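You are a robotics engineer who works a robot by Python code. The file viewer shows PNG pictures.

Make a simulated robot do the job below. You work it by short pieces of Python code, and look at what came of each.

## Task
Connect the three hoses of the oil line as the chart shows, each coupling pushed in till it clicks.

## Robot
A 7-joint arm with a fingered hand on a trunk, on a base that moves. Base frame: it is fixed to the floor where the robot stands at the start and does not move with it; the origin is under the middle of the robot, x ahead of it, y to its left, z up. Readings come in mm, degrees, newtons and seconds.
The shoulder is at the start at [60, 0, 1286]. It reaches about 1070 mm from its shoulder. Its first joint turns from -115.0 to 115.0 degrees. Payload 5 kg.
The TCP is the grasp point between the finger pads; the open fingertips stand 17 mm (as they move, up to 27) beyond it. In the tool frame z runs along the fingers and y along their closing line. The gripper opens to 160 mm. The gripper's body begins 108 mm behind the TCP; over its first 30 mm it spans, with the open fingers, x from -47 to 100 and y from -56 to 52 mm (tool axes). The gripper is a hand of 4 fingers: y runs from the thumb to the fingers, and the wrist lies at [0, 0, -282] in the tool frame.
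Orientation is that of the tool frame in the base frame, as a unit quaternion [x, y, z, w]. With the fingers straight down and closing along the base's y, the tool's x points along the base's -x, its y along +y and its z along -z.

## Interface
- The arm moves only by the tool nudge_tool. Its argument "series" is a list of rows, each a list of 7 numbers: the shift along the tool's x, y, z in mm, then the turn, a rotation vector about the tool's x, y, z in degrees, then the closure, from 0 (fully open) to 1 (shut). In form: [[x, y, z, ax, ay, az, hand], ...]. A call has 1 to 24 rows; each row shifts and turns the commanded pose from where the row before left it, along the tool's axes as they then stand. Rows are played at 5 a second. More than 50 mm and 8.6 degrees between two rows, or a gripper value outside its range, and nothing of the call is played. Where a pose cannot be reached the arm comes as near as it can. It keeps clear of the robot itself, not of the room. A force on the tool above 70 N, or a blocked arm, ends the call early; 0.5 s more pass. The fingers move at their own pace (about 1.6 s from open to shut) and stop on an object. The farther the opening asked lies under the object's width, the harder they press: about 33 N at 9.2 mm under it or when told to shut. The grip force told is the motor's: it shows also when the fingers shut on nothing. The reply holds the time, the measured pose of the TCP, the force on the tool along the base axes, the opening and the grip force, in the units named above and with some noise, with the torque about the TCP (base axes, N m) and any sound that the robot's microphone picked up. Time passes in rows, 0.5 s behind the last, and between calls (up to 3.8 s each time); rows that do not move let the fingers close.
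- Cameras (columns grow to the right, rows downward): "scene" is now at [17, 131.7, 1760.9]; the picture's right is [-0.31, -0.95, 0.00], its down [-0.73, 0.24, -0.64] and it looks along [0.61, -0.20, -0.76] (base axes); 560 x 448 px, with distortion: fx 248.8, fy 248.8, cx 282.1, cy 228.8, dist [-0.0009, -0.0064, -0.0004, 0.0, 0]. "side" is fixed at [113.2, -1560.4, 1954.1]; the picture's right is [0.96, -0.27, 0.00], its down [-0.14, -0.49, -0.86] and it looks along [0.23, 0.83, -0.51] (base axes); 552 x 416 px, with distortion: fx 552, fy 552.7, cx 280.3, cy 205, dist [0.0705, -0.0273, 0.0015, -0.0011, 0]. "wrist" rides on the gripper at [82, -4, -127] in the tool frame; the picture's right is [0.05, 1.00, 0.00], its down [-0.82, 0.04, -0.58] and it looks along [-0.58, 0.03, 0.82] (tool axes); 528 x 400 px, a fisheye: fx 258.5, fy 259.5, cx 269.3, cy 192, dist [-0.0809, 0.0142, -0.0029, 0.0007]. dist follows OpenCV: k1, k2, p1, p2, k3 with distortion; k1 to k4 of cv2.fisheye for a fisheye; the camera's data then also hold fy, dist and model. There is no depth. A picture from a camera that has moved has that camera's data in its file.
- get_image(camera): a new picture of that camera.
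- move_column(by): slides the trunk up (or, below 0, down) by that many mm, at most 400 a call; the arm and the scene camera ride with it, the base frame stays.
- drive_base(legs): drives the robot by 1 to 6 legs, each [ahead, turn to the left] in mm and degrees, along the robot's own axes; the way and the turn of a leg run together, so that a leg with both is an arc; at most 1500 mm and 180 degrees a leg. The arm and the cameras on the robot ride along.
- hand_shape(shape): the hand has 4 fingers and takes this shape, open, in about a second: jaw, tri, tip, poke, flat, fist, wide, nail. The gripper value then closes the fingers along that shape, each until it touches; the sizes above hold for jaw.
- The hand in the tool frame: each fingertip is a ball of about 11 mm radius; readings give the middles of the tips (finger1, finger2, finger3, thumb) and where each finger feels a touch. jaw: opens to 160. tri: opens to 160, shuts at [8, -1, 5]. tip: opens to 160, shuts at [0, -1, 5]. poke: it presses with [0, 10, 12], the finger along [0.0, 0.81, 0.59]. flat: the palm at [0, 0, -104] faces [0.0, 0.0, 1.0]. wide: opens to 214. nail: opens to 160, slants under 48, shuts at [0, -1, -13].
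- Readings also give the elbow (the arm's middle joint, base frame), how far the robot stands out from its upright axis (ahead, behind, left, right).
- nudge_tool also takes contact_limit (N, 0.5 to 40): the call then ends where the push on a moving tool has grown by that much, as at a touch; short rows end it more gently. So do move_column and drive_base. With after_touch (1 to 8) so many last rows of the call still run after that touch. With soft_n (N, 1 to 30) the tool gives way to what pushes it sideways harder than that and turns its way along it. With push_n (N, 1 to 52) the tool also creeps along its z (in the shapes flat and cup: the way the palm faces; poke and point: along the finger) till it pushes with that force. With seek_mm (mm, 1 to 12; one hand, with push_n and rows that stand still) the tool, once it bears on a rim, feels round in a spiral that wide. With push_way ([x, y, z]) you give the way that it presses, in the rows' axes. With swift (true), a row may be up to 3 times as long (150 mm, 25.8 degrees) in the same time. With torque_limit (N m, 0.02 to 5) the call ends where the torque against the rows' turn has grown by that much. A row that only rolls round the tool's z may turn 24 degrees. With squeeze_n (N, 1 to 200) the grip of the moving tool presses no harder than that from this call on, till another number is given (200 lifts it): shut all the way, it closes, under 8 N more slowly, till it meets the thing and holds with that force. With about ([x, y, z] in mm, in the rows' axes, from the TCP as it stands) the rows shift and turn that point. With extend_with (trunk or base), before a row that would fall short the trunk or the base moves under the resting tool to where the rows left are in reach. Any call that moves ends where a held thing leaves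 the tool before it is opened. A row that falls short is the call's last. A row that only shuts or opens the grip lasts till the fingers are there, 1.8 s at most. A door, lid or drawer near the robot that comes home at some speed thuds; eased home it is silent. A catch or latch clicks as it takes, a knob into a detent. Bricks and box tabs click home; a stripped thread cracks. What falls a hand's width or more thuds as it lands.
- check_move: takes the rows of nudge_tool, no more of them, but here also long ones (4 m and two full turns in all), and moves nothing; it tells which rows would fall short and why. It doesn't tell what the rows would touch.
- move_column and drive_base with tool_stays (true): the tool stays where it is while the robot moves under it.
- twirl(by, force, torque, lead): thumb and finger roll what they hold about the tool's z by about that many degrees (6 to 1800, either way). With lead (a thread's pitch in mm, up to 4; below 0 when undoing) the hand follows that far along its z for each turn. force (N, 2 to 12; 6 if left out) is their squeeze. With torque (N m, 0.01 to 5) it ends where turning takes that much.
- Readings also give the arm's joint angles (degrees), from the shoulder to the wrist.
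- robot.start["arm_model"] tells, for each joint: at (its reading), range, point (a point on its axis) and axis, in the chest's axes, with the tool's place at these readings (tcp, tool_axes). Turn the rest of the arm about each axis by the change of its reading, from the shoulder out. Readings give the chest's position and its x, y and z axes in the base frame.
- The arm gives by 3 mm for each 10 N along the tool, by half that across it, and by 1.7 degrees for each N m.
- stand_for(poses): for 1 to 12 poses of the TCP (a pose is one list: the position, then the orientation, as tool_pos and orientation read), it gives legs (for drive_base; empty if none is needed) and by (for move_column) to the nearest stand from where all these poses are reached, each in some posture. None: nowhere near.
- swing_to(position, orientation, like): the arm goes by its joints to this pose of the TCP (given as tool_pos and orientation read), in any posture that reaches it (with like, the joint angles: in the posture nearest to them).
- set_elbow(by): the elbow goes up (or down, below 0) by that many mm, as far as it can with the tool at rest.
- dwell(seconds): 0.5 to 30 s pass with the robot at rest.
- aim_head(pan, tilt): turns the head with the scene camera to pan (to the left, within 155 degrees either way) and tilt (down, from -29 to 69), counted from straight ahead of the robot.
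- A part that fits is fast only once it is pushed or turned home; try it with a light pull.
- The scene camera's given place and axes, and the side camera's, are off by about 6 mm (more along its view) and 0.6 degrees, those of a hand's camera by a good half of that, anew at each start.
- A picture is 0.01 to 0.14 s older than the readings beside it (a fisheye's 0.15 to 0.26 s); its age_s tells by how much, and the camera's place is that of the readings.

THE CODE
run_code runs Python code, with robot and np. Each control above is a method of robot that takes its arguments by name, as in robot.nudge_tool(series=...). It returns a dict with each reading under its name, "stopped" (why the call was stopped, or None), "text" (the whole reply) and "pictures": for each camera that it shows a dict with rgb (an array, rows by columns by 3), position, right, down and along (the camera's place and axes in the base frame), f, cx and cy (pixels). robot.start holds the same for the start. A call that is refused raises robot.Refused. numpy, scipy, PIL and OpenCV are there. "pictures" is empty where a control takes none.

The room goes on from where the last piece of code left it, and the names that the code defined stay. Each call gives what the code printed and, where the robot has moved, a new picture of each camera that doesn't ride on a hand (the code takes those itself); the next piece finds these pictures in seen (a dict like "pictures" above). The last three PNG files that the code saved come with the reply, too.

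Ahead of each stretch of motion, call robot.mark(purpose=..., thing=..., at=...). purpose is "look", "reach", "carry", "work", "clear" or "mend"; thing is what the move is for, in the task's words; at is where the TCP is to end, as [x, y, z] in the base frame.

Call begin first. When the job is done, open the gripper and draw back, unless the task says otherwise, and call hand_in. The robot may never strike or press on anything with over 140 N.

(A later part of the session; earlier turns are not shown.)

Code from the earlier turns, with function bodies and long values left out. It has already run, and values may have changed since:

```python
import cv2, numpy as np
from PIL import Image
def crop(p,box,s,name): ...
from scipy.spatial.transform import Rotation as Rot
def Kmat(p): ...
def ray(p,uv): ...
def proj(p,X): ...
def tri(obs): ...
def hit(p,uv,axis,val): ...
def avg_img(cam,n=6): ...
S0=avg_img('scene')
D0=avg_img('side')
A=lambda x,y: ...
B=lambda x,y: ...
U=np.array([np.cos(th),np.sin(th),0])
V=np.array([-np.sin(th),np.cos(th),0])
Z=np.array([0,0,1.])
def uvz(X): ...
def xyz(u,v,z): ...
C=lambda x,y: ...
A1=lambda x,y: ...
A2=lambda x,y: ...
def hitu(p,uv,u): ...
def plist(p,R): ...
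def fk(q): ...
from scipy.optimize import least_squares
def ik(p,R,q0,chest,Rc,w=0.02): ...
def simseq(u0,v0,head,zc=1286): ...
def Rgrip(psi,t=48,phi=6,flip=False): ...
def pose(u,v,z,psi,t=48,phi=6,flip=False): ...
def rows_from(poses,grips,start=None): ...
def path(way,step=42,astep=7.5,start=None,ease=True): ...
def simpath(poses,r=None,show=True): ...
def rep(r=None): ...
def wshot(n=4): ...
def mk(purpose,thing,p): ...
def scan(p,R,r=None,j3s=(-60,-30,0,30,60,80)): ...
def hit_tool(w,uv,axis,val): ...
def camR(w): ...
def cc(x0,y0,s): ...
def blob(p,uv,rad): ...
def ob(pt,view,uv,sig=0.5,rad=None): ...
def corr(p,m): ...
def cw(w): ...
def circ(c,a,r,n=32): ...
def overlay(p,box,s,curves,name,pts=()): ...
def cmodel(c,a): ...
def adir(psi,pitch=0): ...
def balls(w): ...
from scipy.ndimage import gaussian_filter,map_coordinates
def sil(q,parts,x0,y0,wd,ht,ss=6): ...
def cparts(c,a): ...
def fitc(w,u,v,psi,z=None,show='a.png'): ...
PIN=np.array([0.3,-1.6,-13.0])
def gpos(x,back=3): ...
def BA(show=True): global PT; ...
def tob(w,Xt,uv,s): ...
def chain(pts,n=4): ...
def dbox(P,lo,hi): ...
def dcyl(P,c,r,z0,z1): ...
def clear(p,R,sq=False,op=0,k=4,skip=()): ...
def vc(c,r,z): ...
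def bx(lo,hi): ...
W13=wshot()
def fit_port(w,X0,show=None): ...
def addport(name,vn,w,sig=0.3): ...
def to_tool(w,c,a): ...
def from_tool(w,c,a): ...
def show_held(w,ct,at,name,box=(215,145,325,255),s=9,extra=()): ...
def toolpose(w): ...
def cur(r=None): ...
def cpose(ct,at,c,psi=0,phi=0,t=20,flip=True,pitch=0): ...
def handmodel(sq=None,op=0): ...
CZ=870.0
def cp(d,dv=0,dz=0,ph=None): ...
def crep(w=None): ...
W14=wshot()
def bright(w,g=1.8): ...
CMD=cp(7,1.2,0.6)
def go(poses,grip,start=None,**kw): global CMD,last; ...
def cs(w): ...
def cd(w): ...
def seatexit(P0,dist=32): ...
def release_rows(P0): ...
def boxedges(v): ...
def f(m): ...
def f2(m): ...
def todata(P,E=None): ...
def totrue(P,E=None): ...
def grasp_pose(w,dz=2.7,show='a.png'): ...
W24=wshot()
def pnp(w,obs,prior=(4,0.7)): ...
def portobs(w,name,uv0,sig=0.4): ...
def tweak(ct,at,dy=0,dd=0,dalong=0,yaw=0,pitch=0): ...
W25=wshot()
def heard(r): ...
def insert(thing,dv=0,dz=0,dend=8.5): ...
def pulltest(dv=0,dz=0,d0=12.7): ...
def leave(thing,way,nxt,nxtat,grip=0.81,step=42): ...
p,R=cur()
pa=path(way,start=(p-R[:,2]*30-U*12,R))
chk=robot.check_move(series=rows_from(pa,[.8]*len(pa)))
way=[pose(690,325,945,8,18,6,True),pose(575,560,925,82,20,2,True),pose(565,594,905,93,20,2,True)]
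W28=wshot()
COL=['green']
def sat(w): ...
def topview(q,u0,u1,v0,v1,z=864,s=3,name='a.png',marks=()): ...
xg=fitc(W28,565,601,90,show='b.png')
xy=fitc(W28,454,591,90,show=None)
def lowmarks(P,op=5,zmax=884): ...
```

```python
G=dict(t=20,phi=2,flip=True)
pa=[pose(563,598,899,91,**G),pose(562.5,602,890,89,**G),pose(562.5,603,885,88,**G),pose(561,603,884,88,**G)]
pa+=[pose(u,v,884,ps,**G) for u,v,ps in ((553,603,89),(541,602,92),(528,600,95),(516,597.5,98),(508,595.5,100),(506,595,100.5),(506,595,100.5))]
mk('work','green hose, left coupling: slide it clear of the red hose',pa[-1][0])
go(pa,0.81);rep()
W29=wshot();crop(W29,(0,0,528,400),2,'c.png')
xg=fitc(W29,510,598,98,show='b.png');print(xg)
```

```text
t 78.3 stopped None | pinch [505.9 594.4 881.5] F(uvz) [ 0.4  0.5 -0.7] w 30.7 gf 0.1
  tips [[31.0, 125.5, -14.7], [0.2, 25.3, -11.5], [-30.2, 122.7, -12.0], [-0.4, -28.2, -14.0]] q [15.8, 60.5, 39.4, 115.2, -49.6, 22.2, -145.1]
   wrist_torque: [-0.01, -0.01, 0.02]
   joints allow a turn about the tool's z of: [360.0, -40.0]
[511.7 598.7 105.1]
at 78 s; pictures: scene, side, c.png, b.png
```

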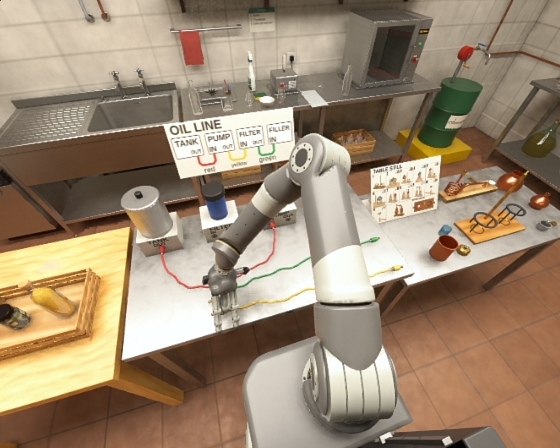

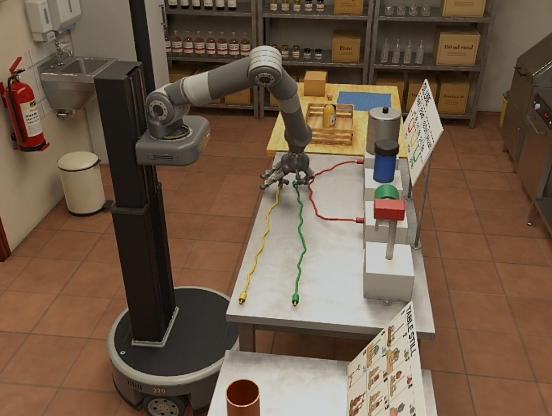

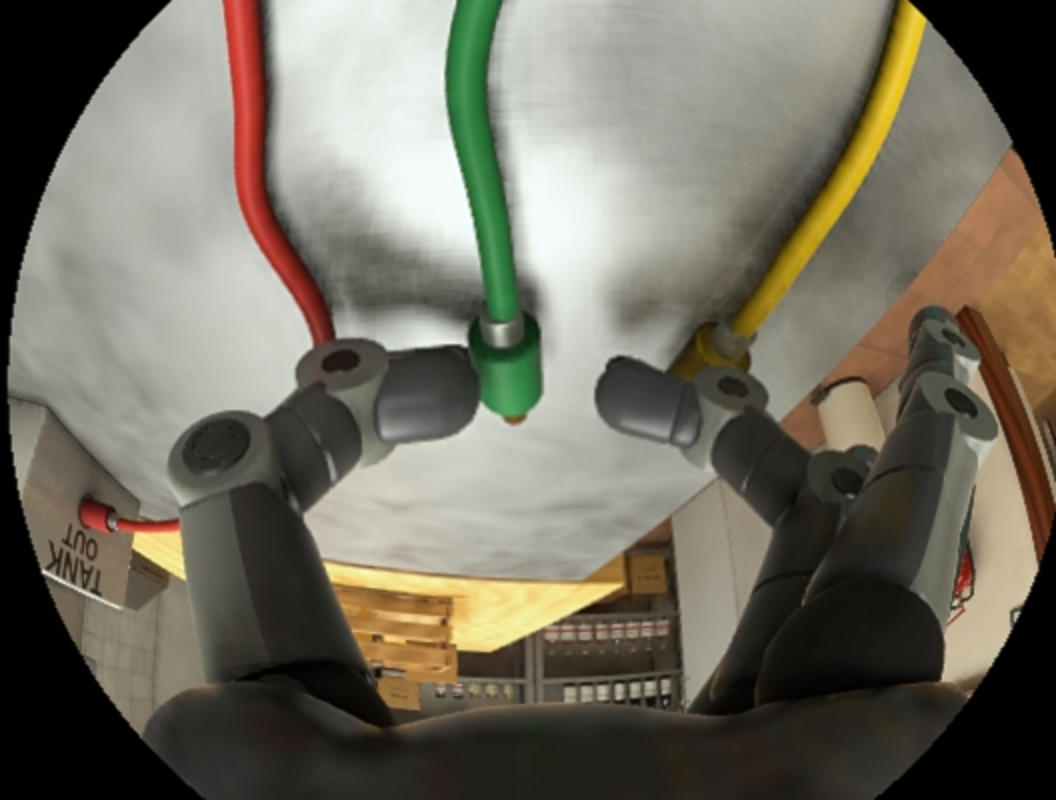

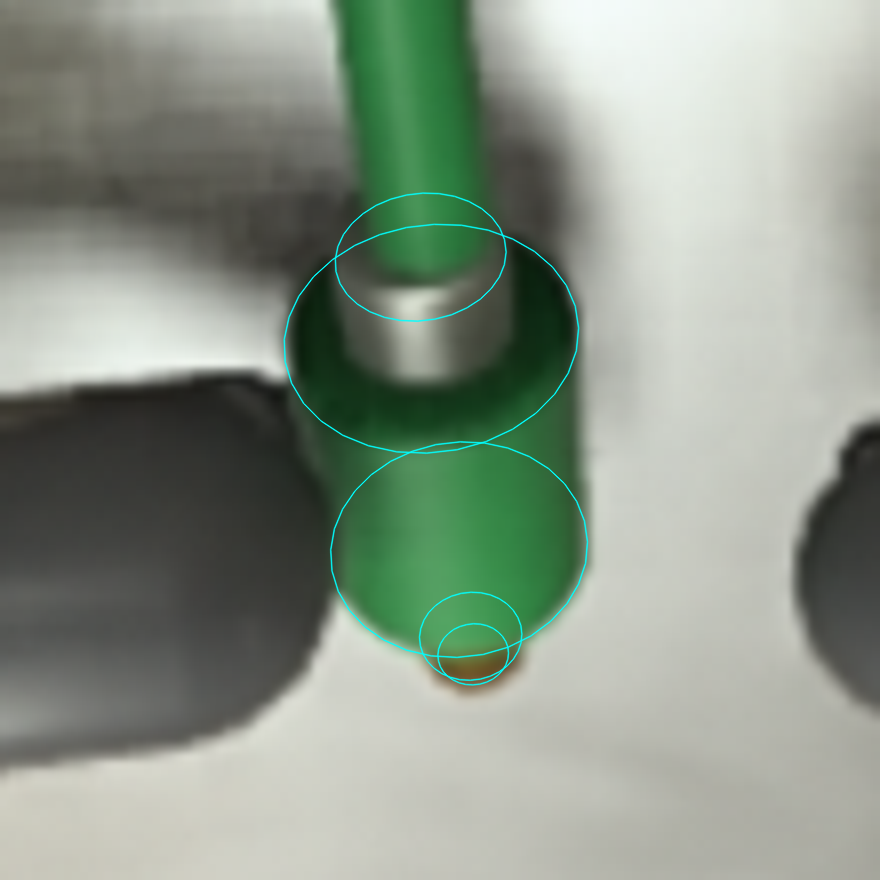

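```python
gu,gv=gpos(xg,2.0);gps=xg[2]+1
mk('reach','green hose, left coupling',pose(gu,gv,872.5,gps,**G)[0])
pa=[pose(gu-1.5,gv,882,gps-2,**G)]+[pose(gu,gv,z,gps,**G) for z in (880,877,874.5,872.5,871,869.5,868)]
go(pa,[0.825]+[0.84]*7,contact_limit=5);rep()
W30=wshot();crop(W30,(130,110,410,280),4,'a.png')
```

```text
t 80.3 stopped stopped in row 7: the force on the tool changed by as much as was asked; the commanded pose now lies on the row's line, as far along as the tool got | pinch [513.4 599.1 873.5] F(uvz) [-0.6 -0.5  2.8] w 26.0 gf 0.0
  tips [[31.0, 125.5, -14.7], [0.3, 22.6, -11.7], [-29.6, 124.5, -14.9], [-0.6, -25.1, -14.2]] q [15.8, 63.5, 40.7, 111.4, -51.3, 27.3, -151.6]
   wrist_torque: [-0.03, 0.07, 0.03]
   touch: [[34.2, 125.6, -6.5], -, -, [7.9, -19.6, -2.1]]
   joints allow a turn about the tool's z of: [360.0, -30.0]
   stopped in row 7: the force on the tool changed by as much as was asked; the commanded pose now lies on the row's line, as far along as the tool got
at 80 s; pictures: scene, side, a.png
```

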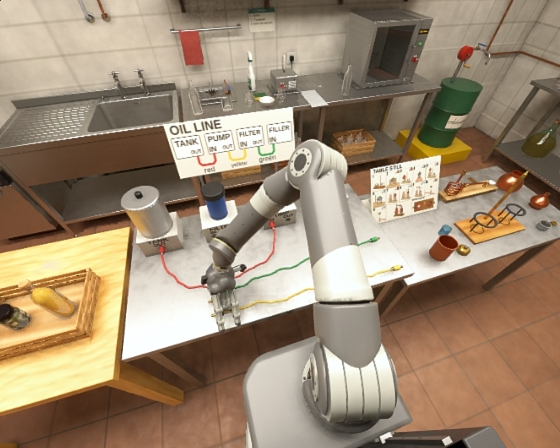

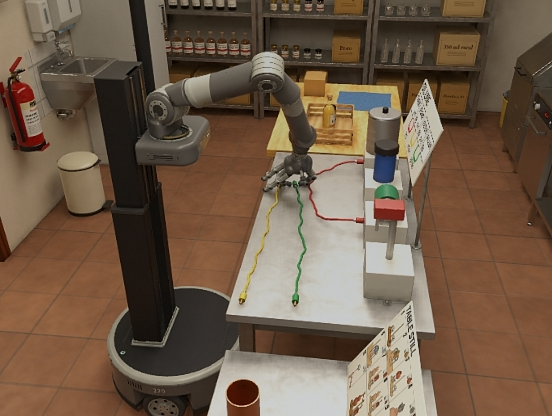

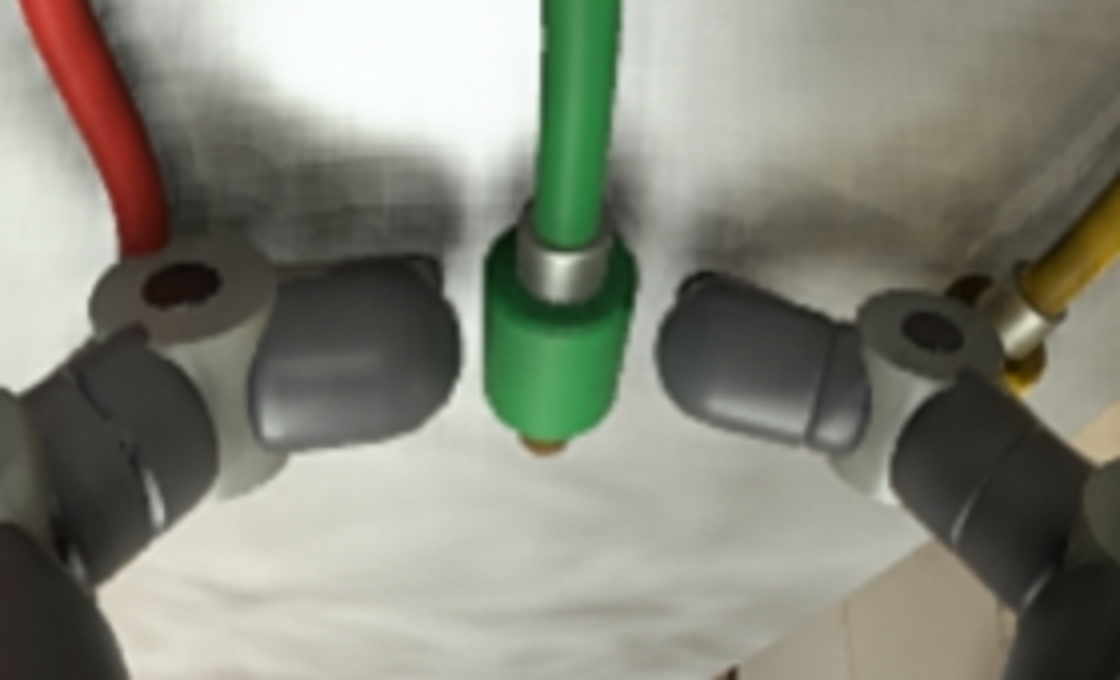

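```python
def shut(dz=0.8,back=0,droll=0):
    p,R=cur();pin=p+R@PIN;a_=-R[:,0].copy();a_[2]=0;a_/=np.linalg.norm(a_)
    R2=Rot.from_rotvec(np.radians(droll)*a_).as_matrix()@R
    tg=(pin-dz*Z-back*a_-R2@PIN,R2)
    go([tg]*4,1.0,squeeze_n=20);rep()
shut(0.8,1.0)
W31=wshot();ct,at=grasp_pose(W31)
port=PT['filtOUT'].copy();T_,FL_,phi=20,True,42
p,R=CMD
lift=[(p+Z*dz,R) for dz in (4,12,24)]
way=[cpose(ct,at,xyz(540,585,940),85,8,20),cpose(ct,at,xyz(650,510,945),28,28,20),cpose(ct,at,xyz(705,484,915),4,40,20),cp(60,0,2)]
pa=lift+path(way,step=32,astep=7,start=lift[-1]);pa.append(pa[-1]);print(len(pa))
print([clear(*a,(100,100),k=1)[0][0] for a in pa])
print(robot.check_move(series=rows_from(pa,[1]*len(pa))[:24])['text']);simpath(pa[::2]);
for ph in (38,41,44,47):
    for sq in ((93,107),(93,93)): print(ph,sq,clear(*cpose(ct,at,port-13*U,0,ph,20),sq,k=4))
```

```text
t 81.6 stopped None | pinch [512.6 595.  873.1] F(uvz) [-1.7 -1.7  2.5] w 14.6 gf 20.2
  tips [[30.1, 122.0, -13.7], [0.1, 14.2, -13.3], [-29.8, 112.8, -6.1], [0.0, -19.4, -15.0]] q [16.0, 63.7, 40.9, 111.2, -51.2, 28.2, -152.1]
   mean force: [-0.46, 0.01, 2.83]
   wrist_torque: [-0.04, 0.43, 0.04]
   touch: [[32.8, 120.4, -4.8], [0.0, 8.0, -13.1], -, [-0.3, -10.8, -13.9]]
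   joints allow a turn about the tool's z of: [360.0, -30.0]
on table [511.4 597.9 105.5] hand psi 104.8 ct [-1.  -1.2 -9.6] at [-0.94, -0.006, 0.341]
22
[-15.4, -7.4, 4.6, 11.9, 30.2, 48.1, 60.8, 67.0, 66.7, 65.3, 63.9, 62.5, 61.1, 59.9, 58.1, 52.7, 43.4, 33.4, 23.0, 11.0, 5.2, 5.2]
every row is in reach
fingertips at the last pose, as now bent (base frame): [[869.0, 263.0, 980.0], [863.0, 172.0, 917.0], [917.0, 226.0, 985.0], [852.0, 147.0, 895.0]]
0 [510.6 601.5 863.9] [  16.3   63.8   41.6  111.3  -53.    28.2 -150.5] 0.0 [ 450.9  276.3 1430.8]
1 [510.6 601.5 883.9] [  18.1   62.2   44.2  112.4  -53.9   30.6 -150.3] 0.0 [ 444.4  267.5 1441.6]
2 [522.8 595.2 905. ] [  20.7   60.5   46.1  112.4  -51.1   32.3 -144.9] 0.0 [ 436.   254.6 1452.8]
3 [541.9 584.7 929. ] [  24.    58.7   47.8  111.8  -46.5   33.7 -137.8] 0.0 [ 425.2  238.1 1464.5]
4 [566.7 569.  932.5] [  28.1   60.3   48.5  109.9  -42.2   33.1 -132.5] 0.0 [ 420.9  213.2 1455.4]
5 [592.  552.7 934. ] [  31.6   61.8   48.7  108.1  -37.8   31.7 -126.7] 0.0 [ 416.3  191.7 1446. ]
6 [617.3 536.5 935.4] [  34.3   63.    48.5  106.4  -33.1   29.7 -120.1] 0.0 [ 411.4  175.1 1438.8]
7 [642.8 520.4 936.3] [  36.3   63.8   48.   104.9  -28.1   27.1 -113.1] 0.0 [ 407.   162.5 1433.2]
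8 [670.8 506.7 926.6] [  39.2   67.5   48.2  103.3  -23.1   21.9 -107.6] 0.0 [ 404.1  141.5 1409.9]
9 [701.2 494.4 911.5] [  42.2   72.9   49.   101.4  -18.3   15.5 -102.9] 0.0 [ 400.8  119.8 1375.5]
10 [733.3 488.9 896.6] [  42.5   77.6   49.7   97.1  -15.9   12.6 -100.7] 0.0 [ 404.4  114.6 1344.5]
38 (93, 107) [(-0.6, 'f3', 'filter'), (3.6, 'thumb', 'filter'), (5.4, 'f2', 'filter'), (6.1, 'thumb', 'table')]
38 (93, 93) [(-15.3, 'f3', 'filter'), (3.6, 'thumb', 'filter'), (5.4, 'f2', 'filter'), (6.1, 'thumb', 'table')]
41 (93, 107) [(3.6, 'thumb', 'filter'), (3.7, 'f3', 'filter'), (3.9, 'thumb', 'table'), (5.4, 'f2', 'filter')]
41 (93, 93) [(-11.3, 'f3', 'filter'), (3.6, 'thumb', 'filter'), (3.9, 'thumb', 'table'), (5.4, 'f2', 'filter')]
44 (93, 107) [(1.7, 'thumb', 'table'), (3.6, 'thumb', 'filter'), (5.4, 'f2', 'filter'), (7.9, 'f3', 'filter')]
44 (93, 93) [(-7.4, 'f3', 'filter'), (1.7, 'thumb', 'table'), (3.6, 'thumb', 'filter'), (5.4, 'f2', 'filter')]
47 (93, 107) [(-0.4, 'thumb', 'table'), (3.6, 'thumb', 'filter'), (5.4, 'f2', 'filter'), (11.8, 'f3', 'filter')]
47 (93, 93) [(-3.7, 'f3', 'filter'), (-0.4, 'thumb', 'table'), (3.6, 'thumb', 'filter'), (5.4, 'f2', 'filter')]
at 82 s; pictures: scene, side, a.png
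```

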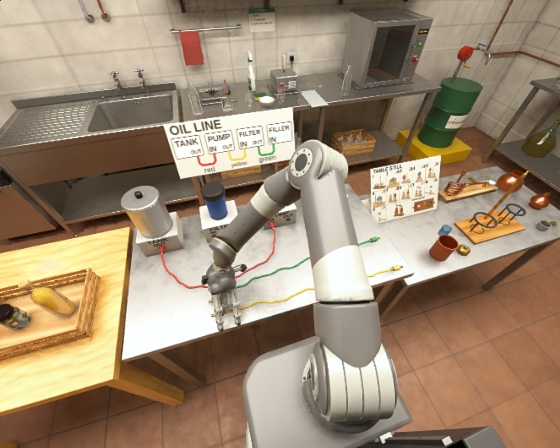

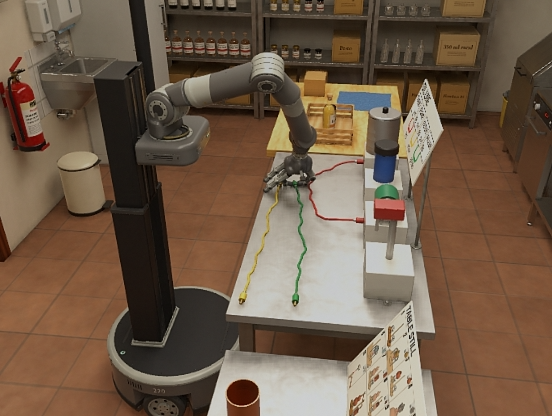

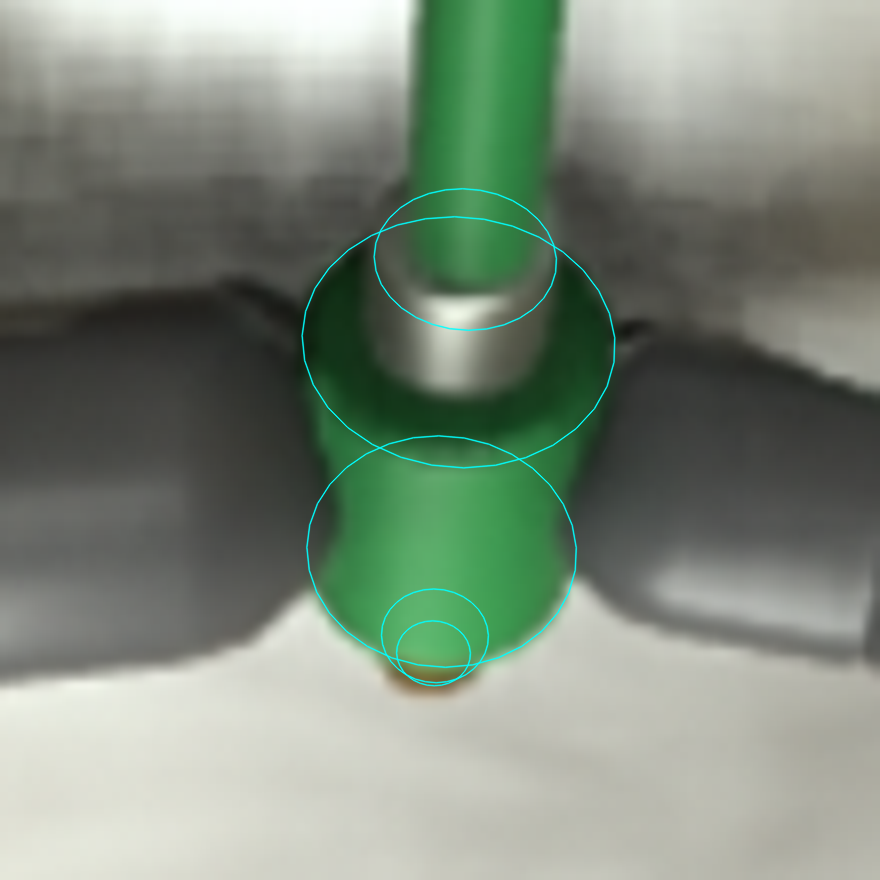

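```python
mk('carry','green hose, left coupling to FILTER OUT',cp(15)[0])
pa=lift+path(way[:-1]+[cp(64,0,3)],step=32,astep=7,start=lift[-1]);pa.append(pa[-1]);print(len(pa))
go(pa,1.0,start=CMD);rep();crep()
W32=wshot();crop(bright(W32,1.4),(0,0,528,400),2,'b.png')
show_held(bright(W32),ct,at,'a.png',box=(205,145,335,275),s=8,extra=[circ(port,U,13),circ(port,U,5)])
```

```text
22
t 86.5 stopped None | pinch [725.2 479.6 903.8] F(uvz) [ 0.4  0.6 -0.4] w 12.2 gf 9.0
  tips [[29.6, 93.4, 5.2], [0.5, 15.8, -11.3], [-30.2, 95.7, 5.1], [0.1, -20.6, -14.0]] q [42.2, 76.4, 48.6, 98.2, -9.7, 12.0, -106.2]
   wrist_torque: [-0.01, 0.01, 0.02]
   touch: [-, [-0.4, 8.5, -11.9], -, [-0.5, -10.9, -13.0]]
   joints allow a turn about the tool's z of: [350.0, -110.0]
  coupling centre rel port [-63.3  -1.    2. ] nose [-33.8  -0.8   2. ] axis yaw/pitch [0.4 0.1]
at 87 s; pictures: scene, side, b.png, a.png
```

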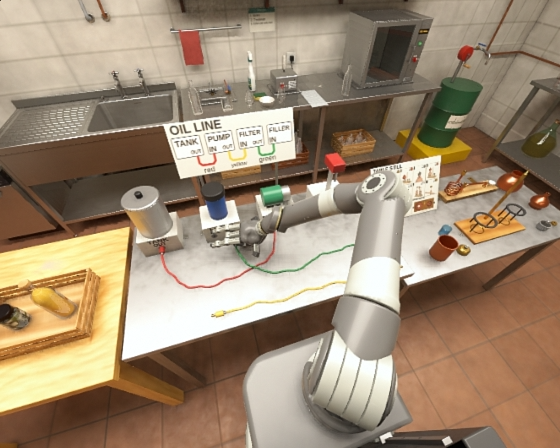

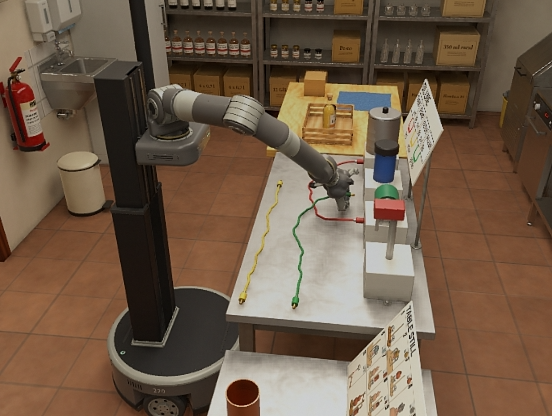

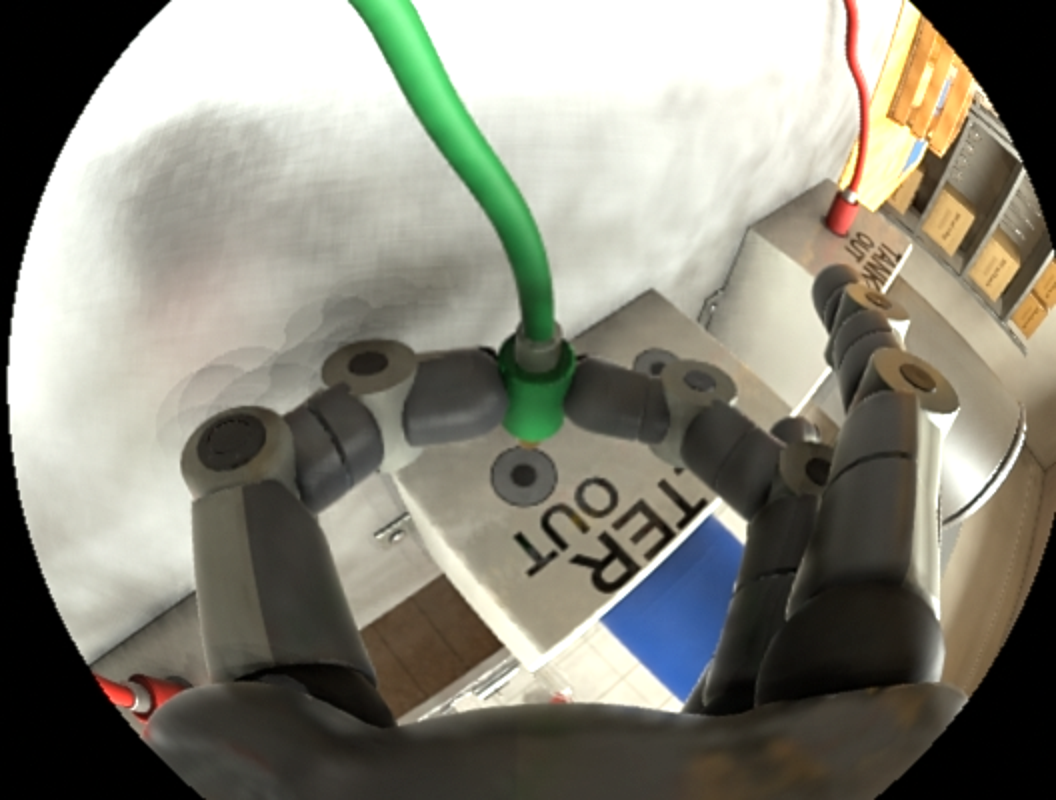

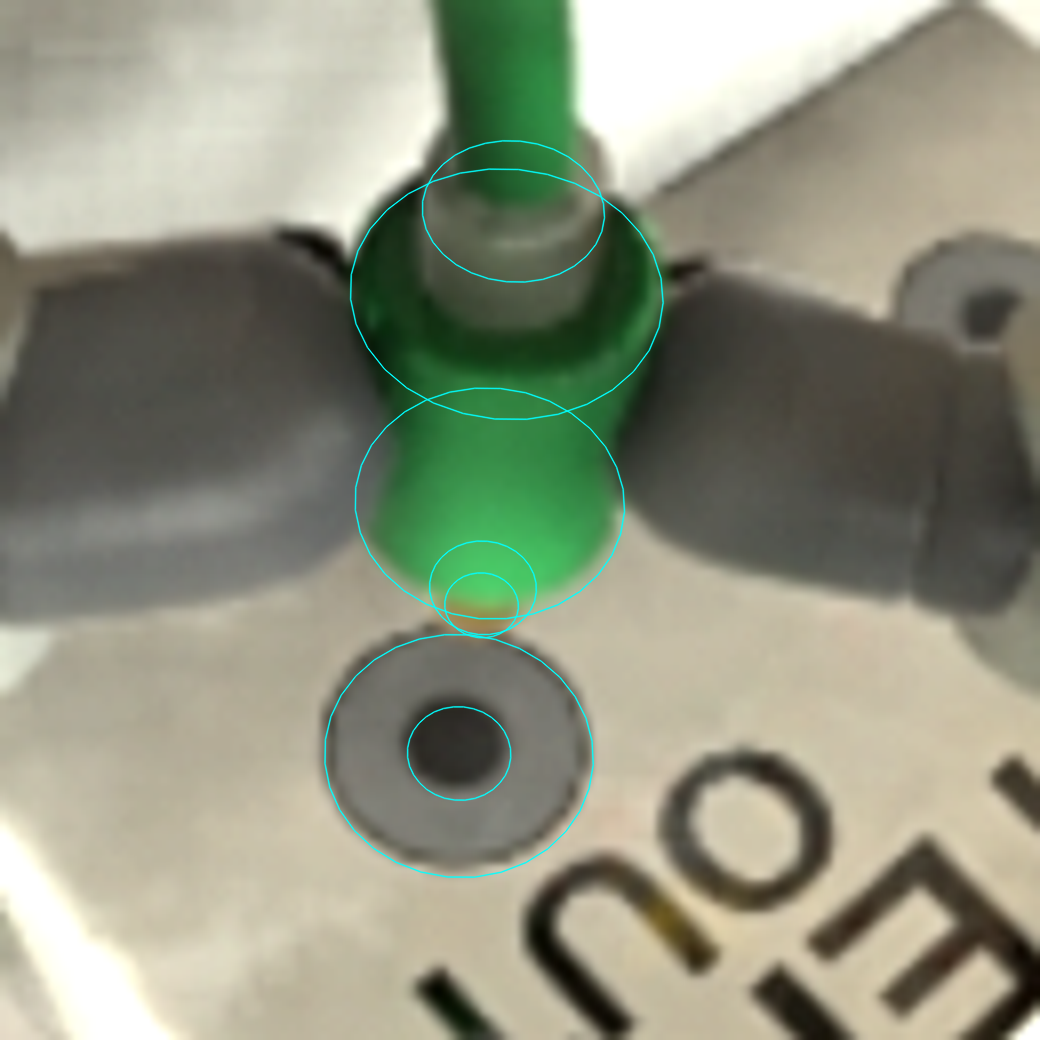

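```python
c32=[portobs(W32,'filtOUT',C(524,476),0.3),(xyz(791.5,601,860.8),C(652,289),1.5),(xyz(791.5,442,959.3),C(535,668),1.5),(PT['tankBR'],C(749,227),1.5)]
Ecor=pnp(W32,c32,prior=(2.5,0.5))
port=todata((PT['filtOUT'],np.eye(3)))[0];print(uvz(port))
ct,at=tweak(ct,at,0.1,-1.0,0,0,1.3);phi=46
print(clear(*cp(13),(93,95.7),k=4))
pa=path([cp(50,0,0.8),cp(36)],step=11,astep=3);pa.append(pa[-1]);print(len(pa))
go(pa,1.0);rep();crep()
W33=wshot();show_held(bright(W33),ct,at,'a.png',extra=[circ(port,U,13),circ(port,U,5)]);crop(bright(W33,1.4),(0,0,528,400),2,'b.png')
```

```text
pnp res [-0.6  0.8  0.1 -1.3  2.5 -3.1  0.6  0.4] tcp true-data [ 3.6  0.7 -0.2] rot [-0.63, -0.17, 0.19]
[787.4 480.8 900.8]
[(-2.1, 'f3', 'filter'), (0.8, 'thumb', 'table'), (6.4, 'thumb', 'filter'), (8.4, 'f2', 'filter')]
5
t 87.8 stopped None | pinch [748.  477.6 904.6] F(uvz) [ 0.3  0.8 -0.3] w 12.6 gf 8.9
  tips [[29.6, 93.4, 5.2], [0.5, 15.8, -11.3], [-30.1, 93.5, 4.7], [0.1, -20.6, -14.0]] q [43.1, 81.5, 51.6, 91.0, -11.7, 19.9, -110.0]
   wrist_torque: [0.05, -0.02, 0.04]
   touch: [-, [0.1, 8.4, -12.3], -, [-0.4, -11.3, -12.3]]
   joints allow a turn about the tool's z of: [350.0, -90.0]
  coupling centre rel port [-37.1   0.4   1.6] nose [-7.6  0.4  1.7] axis yaw/pitch [-0.1  0.1]
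at 88 s; pictures: scene, side, a.png, b.png
```

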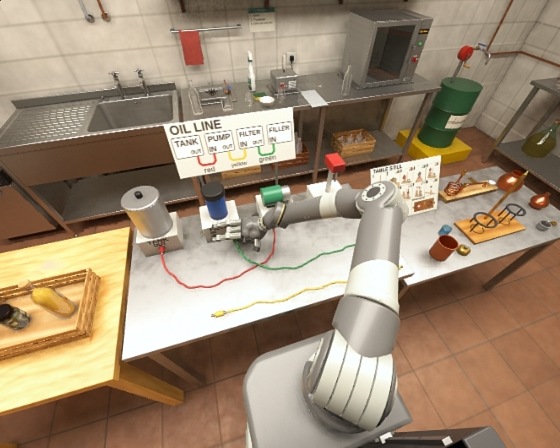

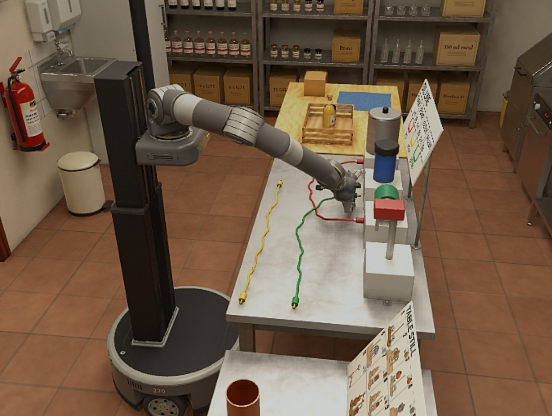

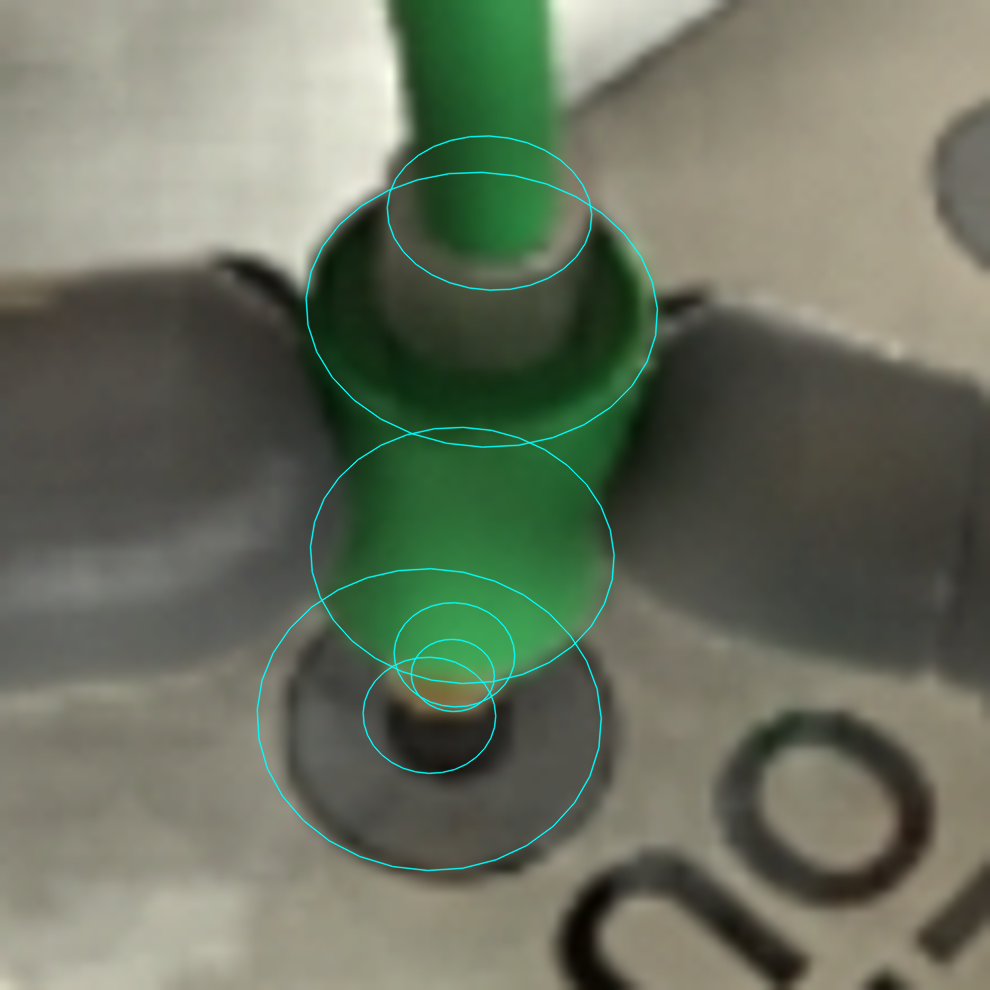

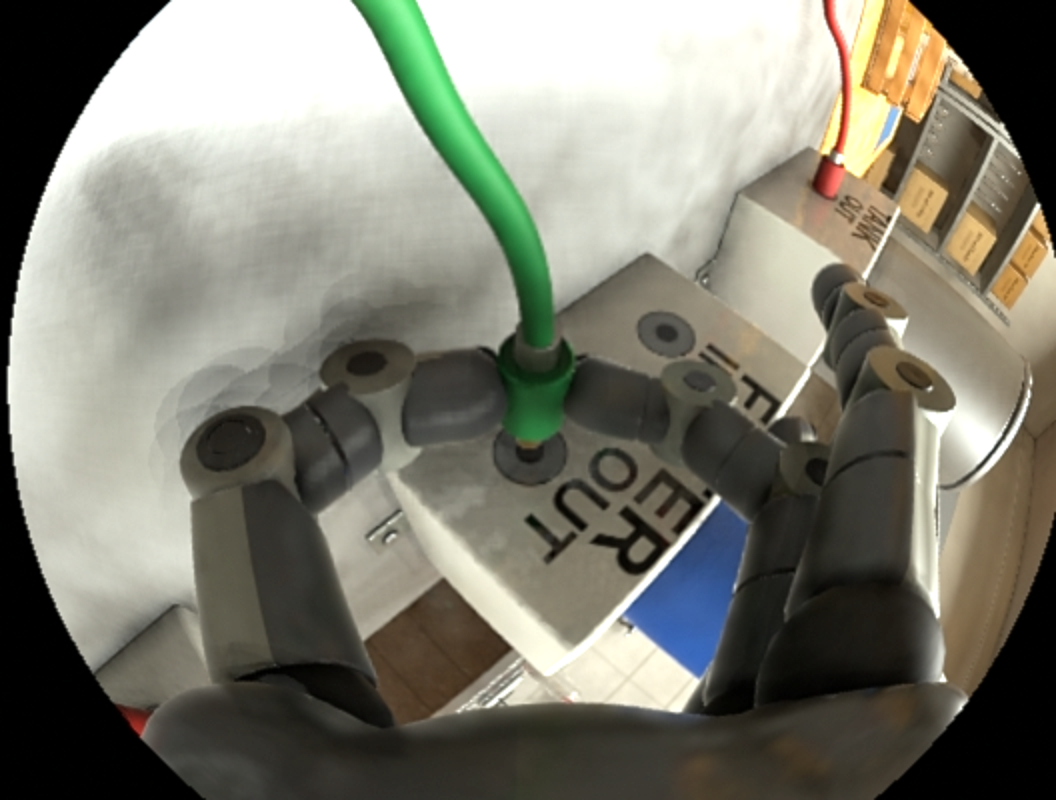

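```python
def ring_fit(w,X0,r0=12.8):
    """ring centre pixel and apparent radius from the ring's outer edge (skips hidden parts)"""
    q=cw(w);g=w['rgb'].astype(float).mean(2);S=sat_any(w);X=np.array(X0,float)
    for _ in range(3):
        P=[]
        for a in np.radians(np.arange(0,360,6)):
            rs=np.arange(9.5,16.6,.1);d=np.cos(a)*V+np.sin(a)*Z;uv=proj(q,X+rs[:,None]*d)
            I=map_coordinates(g,[uv[:,1],uv[:,0]],order=1);s_=map_coordinates(S,[uv[:,1],uv[:,0]],order=1)
            lo,hi=I[:10].mean(),I[-10:].mean()
            if s_.max()>0.3 or hi<1.25*lo: continue
            k=np.where(I>(lo+hi)/2)[0];k=k[k>5]
            if len(k): P.append((rs[k[0]]*np.cos(a),rs[k[0]]*np.sin(a)))
        P=np.array(P);s=least_squares(lambda m:np.hypot(P[:,0]-m[0],P[:,1]-m[1])-m[2],[0,0,r0],loss='soft_l1',f_scale=.2)
        X=X+s.x[0]*V+s.x[1]*Z
    return X,s.x[2],len(P)
def sat_any(w):
    a=w['rgb'].astype(float);return (a.max(2)-a.min(2))/(a.max(2)+15)
for n,w,X in (('tank W13',W13,PT['tankOUT']),('tank W14',W14,PT['tankOUT']),('pump W24',W24,xyz(789.9,304.1,901.6)),('pump W25',W25,xyz(789.9,304.1,901.6)),('W32',W32,xyz(790.8,481.5,900)),('W33',W33,xyz(790.8,482.5,901)),('W33 in',W33,xyz(790.8,562.5,901))):
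    X,r_,n_=ring_fit(w,X);print(n,uvz(X),round(r_,2),n_)
Xo=ring_fit(W33,xyz(790.8,482.5,901))[0];Xi=ring_fit(W33,xyz(790.8,562.5,901))[0]
Ecor=pnp(W33,[(PT['filtOUT'],proj(cw(W33),Xo),0.3),(PT['filtIN'],proj(cw(W33),Xi),0.3)],prior=(3,0.5))
print(uvz(todata((PT['filtOUT'],np.eye(3)))[0]))
```

```text
tank W13 [790.7 782.7 900.2] 13.49 53
tank W14 [790.7 783.1 900.4] 13.38 42
pump W24 [789.9 304.1 901.5] 13.34 57
pump W25 [789.9 304.  902.3] 13.28 42
W32 [790.8 482.1 899.8] 13.39 54
W33 [790.8 482.5 901.4] 13.34 44
W33 in [790.8 563.9 901.7] 13.52 54
pnp res [ 0.3  0.1 -0.4 -0.1] tcp true-data [ 2.4  0.2 -1.5] rot [-0.44, 0.01, -0.07]
[788.5 481.6 902.3]
at 88 s; pictures: none, as the robot has not moved
```

```python
port=hitu(cw(W33),proj(cw(W33),Xo),789.8);print(uvz(port));phi=46.5
def insert(thing,dv=0,dz=0,dend=8.5,first=(35,32,29,26,23)):
    mk('work',thing,cp(14)[0])
    r=go([cp(d,dv,dz) for d in first],1.0,contact_limit=6);rep();crep()
    if r['stopped']: return r
    r=go([cp(d,dv,dz) for d in (20,17,14.5,12,10,dend)],1.0,start=CMD,contact_limit=22);rep();crep()
    return r
r=insert('green hose, left coupling into FILTER OUT',0.2,0.2)
W34=wshot();show_held(bright(W34),ct,at,'a.png',extra=[circ(port,U,13),circ(port,U,5)])
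```

```text
[789.8 482.1 901.8]
t 89.3 stopped None | pinch [763.5 478.9 903.9] F(uvz) [-3.9 -0.3  1. ] w 12.7 gf 20.5
  tips [[29.7, 95.6, 3.9], [0.5, 15.8, -11.3], [-30.2, 95.7, 4.7], [-0.2, -19.9, -15.0]] q [41.8, 82.9, 52.1, 87.2, -12.2, 22.7, -110.7]
   wrist_torque: [-0.03, -0.06, 0.03]
   touch: [-, [0.8, 7.6, -12.4], [-27.6, 87.8, 10.3], [0.5, -9.7, -13.6]]
   joints allow a turn about the tool's z of: [350.0, -90.0]
  coupling centre rel port [-23.5   0.8  -0.6] nose [ 6.   0.9 -0.7] axis yaw/pitch [ 0.  -0.2]
t 90.8 stopped None | pinch [775.1 480.1 901.7] F(uvz) [-11.1   0.2   0.8] w 12.7 gf 20.0
  tips [[29.7, 95.6, 3.9], [0.1, 15.8, -11.7], [-30.2, 95.7, 4.7], [-0.2, -19.9, -15.0]] q [40.1, 83.2, 51.3, 84.2, -9.9, 24.4, -113.0]
   wrist_torque: [0.02, -0.14, -0.06]
   touch: [-, [0.1, 8.2, -11.5], [-28.0, 89.7, 10.3], [-1.0, -9.5, -14.0]]
   joints allow a turn about the tool's z of: [340.0, -90.0]
   heard: snap
  coupling centre rel port [-12.9   0.9  -0.9] nose [16.6  0.9 -1. ] axis yaw/pitch [-0.  -0.2]
at 91 s; pictures: scene, side, a.png
```

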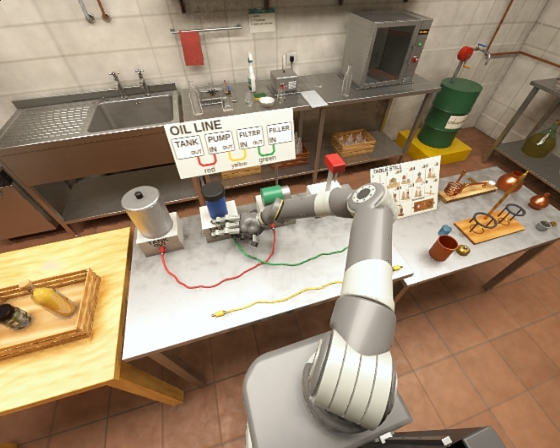

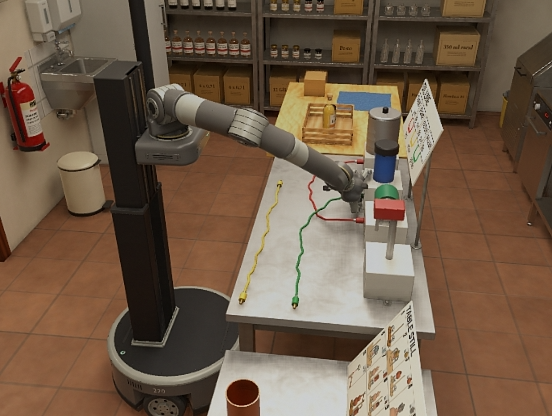

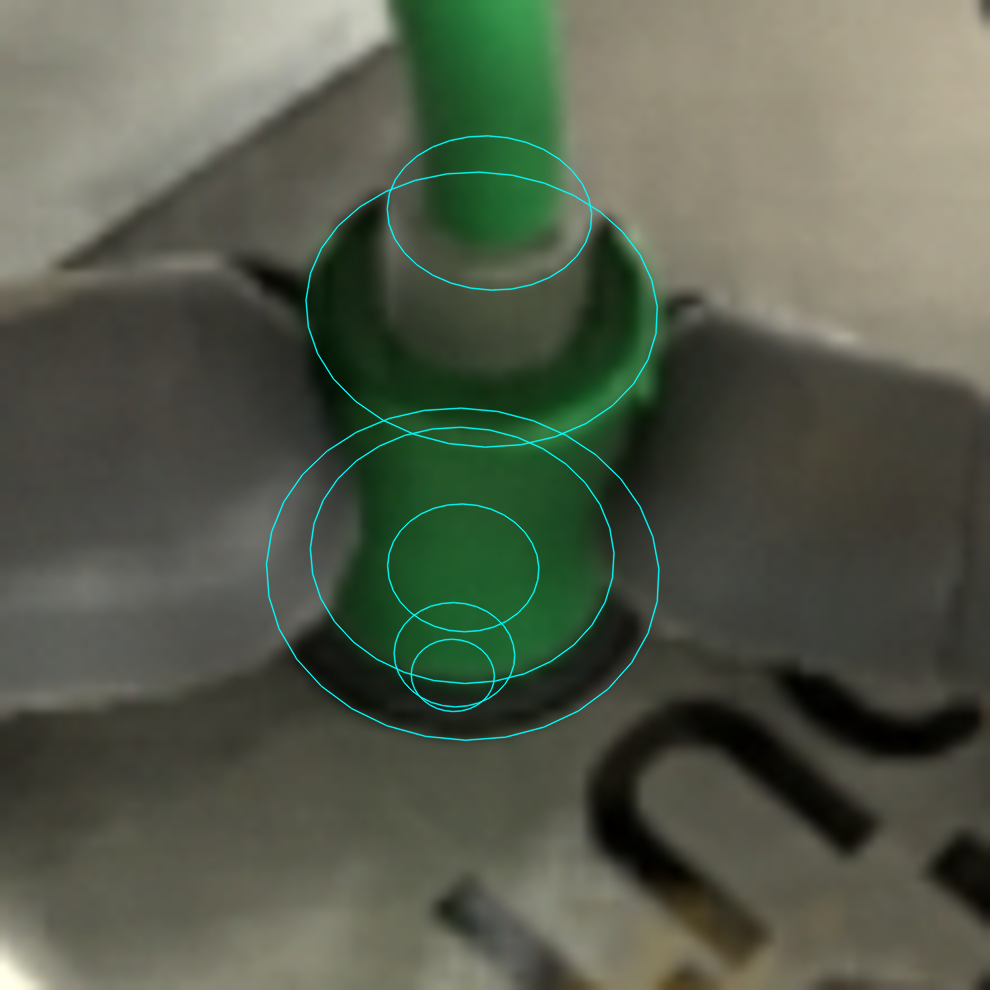

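```python
pulltest(0.2,0.2,13.0)
S6=avg_img('scene');D6=avg_img('side');crop(D6,(225,200,365,330),7,'c.png')
print('sign top corner',uvz(tri([(cs(S0),(377.5,183.5)),(cd(D0),(411.5,300.5))])[0]),'bottom',uvz(hit(cd(D0),(348,378),2,860)))
way=[pose(690,470,955,-5,20,30,True),pose(610,0,950,-78,20,4,True),pose(589,-113,905,-88,20,2,True)]
p,R=cur();pa=path(way,start=(p-R[:,2]*30-U*12,R));print(len(pa),min(clear(*a,(125,125),op=5,k=1)[0] for a in pa))
chk=robot.check_move(series=rows_from(pa,[.8]*len(pa)));print(chk['text']);simpath(pa[::2]+pa[-1:]);
```

```text
t 91.7 stopped None | pinch [772.3 479.5 903.3] F(uvz) [ 3.8  2.8 -0.8] w 11.2 gf 19.7
  tips [[29.7, 95.6, 3.9], [0.3, 16.3, -11.9], [-30.2, 95.7, 4.7], [-0.1, -19.8, -13.7]] q [40.4, 82.9, 51.3, 85.0, -9.9, 23.9, -112.8]
   mean force: [4.44, 0.91, -1.35]
   wrist_torque: [0.03, 0.0, 0.03]
   touch: [-, [0.4, 7.8, -11.4], [-28.1, 88.3, 9.8], [-0.1, -10.5, -12.7]]
   joints allow a turn about the tool's z of: [350.0, -90.0]
  coupling centre rel port [-13.    1.    0.2] nose [16.5  1.   0.1] axis yaw/pitch [-0.1 -0.2]
sign top corner [ 906.  -246.4 1005.2] bottom [ 751.3 -395.9  860. ]
19 (24.4, 'thumb', 'table')
every row is in reach
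fingertips at the last pose, as now bent (base frame): [[596.0, -346.0, 883.0], [513.0, -339.0, 906.0], [576.0, -399.0, 904.0], [479.0, -325.0, 906.0]]
0 [747.9 470.6 921. ] [  43.9   76.    50.2   94.9   -8.4   18.8 -109.4] 0.0 [ 400.   108.5 1356.5]
1 [702.  467.  941.4] [ 35.1  57.6  39.9 110.4   2.5   2.2 -97.1] 0.0 [ 397.9  174.7 1468.8]
2 [682.6 402.  944.2] [ 33.   49.6  32.4 116.2   9.4  -2.2 -90.8] 0.0 [ 379.1  196.5 1512.7]
3 [669.1 323.1 943. ] [ 31.5  44.8  24.4 118.4  14.6  -2.7 -86.3] 0.0 [ 364.9  208.5 1536.2]
4 [655.7 244.2 941.8] [ 27.2  41.8  13.7 118.2  19.2  -0.9 -82.2] 0.0 [ 360.8  227.7 1550. ]
5 [642.2 165.3 940.6] [ 20.4  41.3   0.4 115.9  22.1   3.  -77.3] 0.0 [ 368.5  251.4 1551.7]
6 [628.8  86.5 939.4] [ 13.2  44.1 -13.7 111.2  22.9   9.1 -71. ] 0.0 [ 387.5  274.  1538.4]
7 [615.3   8.  936.2] [  9.1  50.  -25.3 104.1  21.9  16.7 -64.2] 0.0 [ 413.   284.3 1508.7]
8 [601.2 -66.4 913.3] [ 13.5  57.2 -28.7  95.3  21.5  22.2 -62.2] 0.0 [ 431.4  253.4 1467.5]
9 [ 591.2 -117.7  892.9] [ 17.6  62.9 -30.2  87.7  21.1  26.3 -61.4] 0.0 [ 438.8  224.3 1433.3]
10 [ 591.2 -117.7  892.9] [ 17.6  62.9 -30.2  87.7  21.1  26.3 -61.4] 0.0 [ 438.8  224.3 1433.3]
at 92 s; pictures: scene, side, c.png
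```

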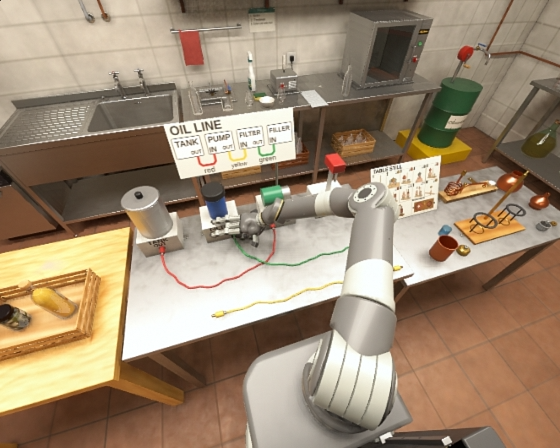

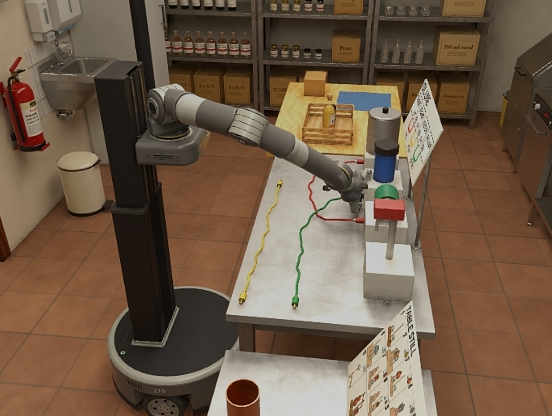

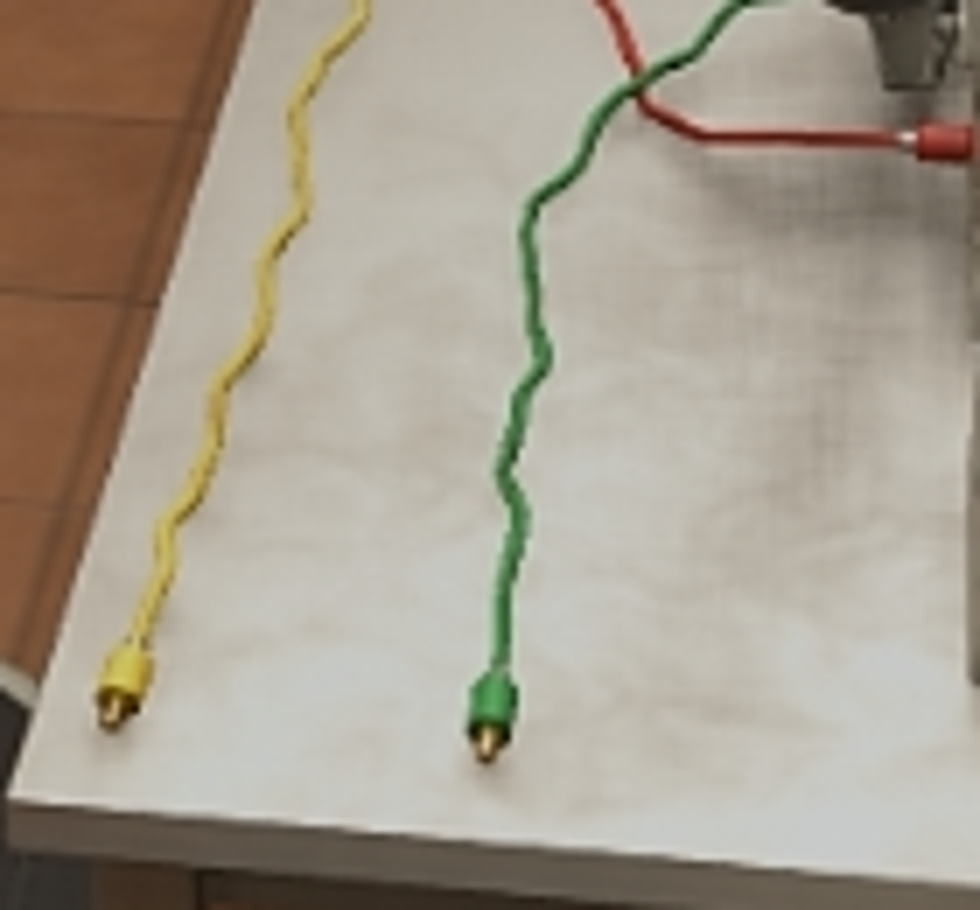

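```python
d6=cc(225,200,7)
g=uvz(hit(cd(D6),d6(493,708),2,CZ));print(g,uvz(hit(cd(D6),d6(486,755),2,CZ)),uvz(hit(cd(D6),d6(501,650),2,CZ)))
def leave(thing,way,nxt,nxtat,grip=0.81,step=42,g0=0.80,dy=0,d0=None):
    p,R=cur();mk('clear',thing,p-R[:,2]*30-U*12)
    go([(p+R[:,1]*dy,R)],g0,start=CMD);rep()
    p,R=cur()
    ex=[(p-R[:,2]*9-U*3,R),(p-R[:,2]*30-U*12,R)]
    pa=ex+path(way,step=step,astep=7.5,start=ex[-1]);pa.append(pa[-1])
    print(len(pa),min(clear(*a,(125,125),op=5,k=1)[0] for a in pa[1:]))
    mk('reach',nxt,nxtat)
    go(pa,[g0]*2+[grip]*(len(pa)-2));rep()
way=[pose(690,470,955,-5,20,30,True),pose(610,-10,950,-78,20,4,True),pose(g[0],g[1]+6,903,-88,20,2,True)]
leave('green hose, left coupling',way,'green hose, right coupling',pose(g[0],g[1]+2,873,-88,20,2,True)[0],g0=0.83,dy=0.8,grip=0.80)
W35=wshot();crop(W35,(0,0,528,400),2,'b.png')
xg=fitc(W35,g[0]+2,g[1]+3,-88,show='a.png');print(xg)
```

```text
[ 589.1 -131.6  870. ] [ 589.2 -161.4  870. ] [588.6 -93.4 870. ]
t 92.5 stopped None | pinch [775.9 480.7 904.9] F(uvz) [-0.2  0.6  0. ] w 19.2 gf 0.0
  tips [[28.9, 97.4, 4.4], [-0.6, 21.0, -10.8], [-30.9, 96.7, 3.0], [-0.5, -23.7, -13.6]] q [40.1, 82.8, 51.3, 84.7, -9.9, 24.1, -112.6]
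   wrist_torque: [0.01, -0.02, 0.0]
   joints allow a turn about the tool's z of: [350.0, -90.0]
22 (17.3, 'thumb', 'table')
t 97.5 stopped None | pinch [ 587.7 -125.1  902.1] F(uvz) [0.9 0.  0. ] w 30.8 gf 0.1
  tips [[30.5, 121.9, -13.7], [-0.3, 26.5, -12.1], [-29.8, 124.8, -15.5], [0.2, -29.0, -14.0]] q [20.8, 62.9, -27.2, 85.6, 14.4, 26.6, -57.1]
   wrist_torque: [0.01, 0.02, 0.01]
   joints allow a turn about the tool's z of: [270.0, -160.0]
[ 591.7 -130.9  -90. ]
at 97 s; pictures: scene, side, b.png, a.png
```

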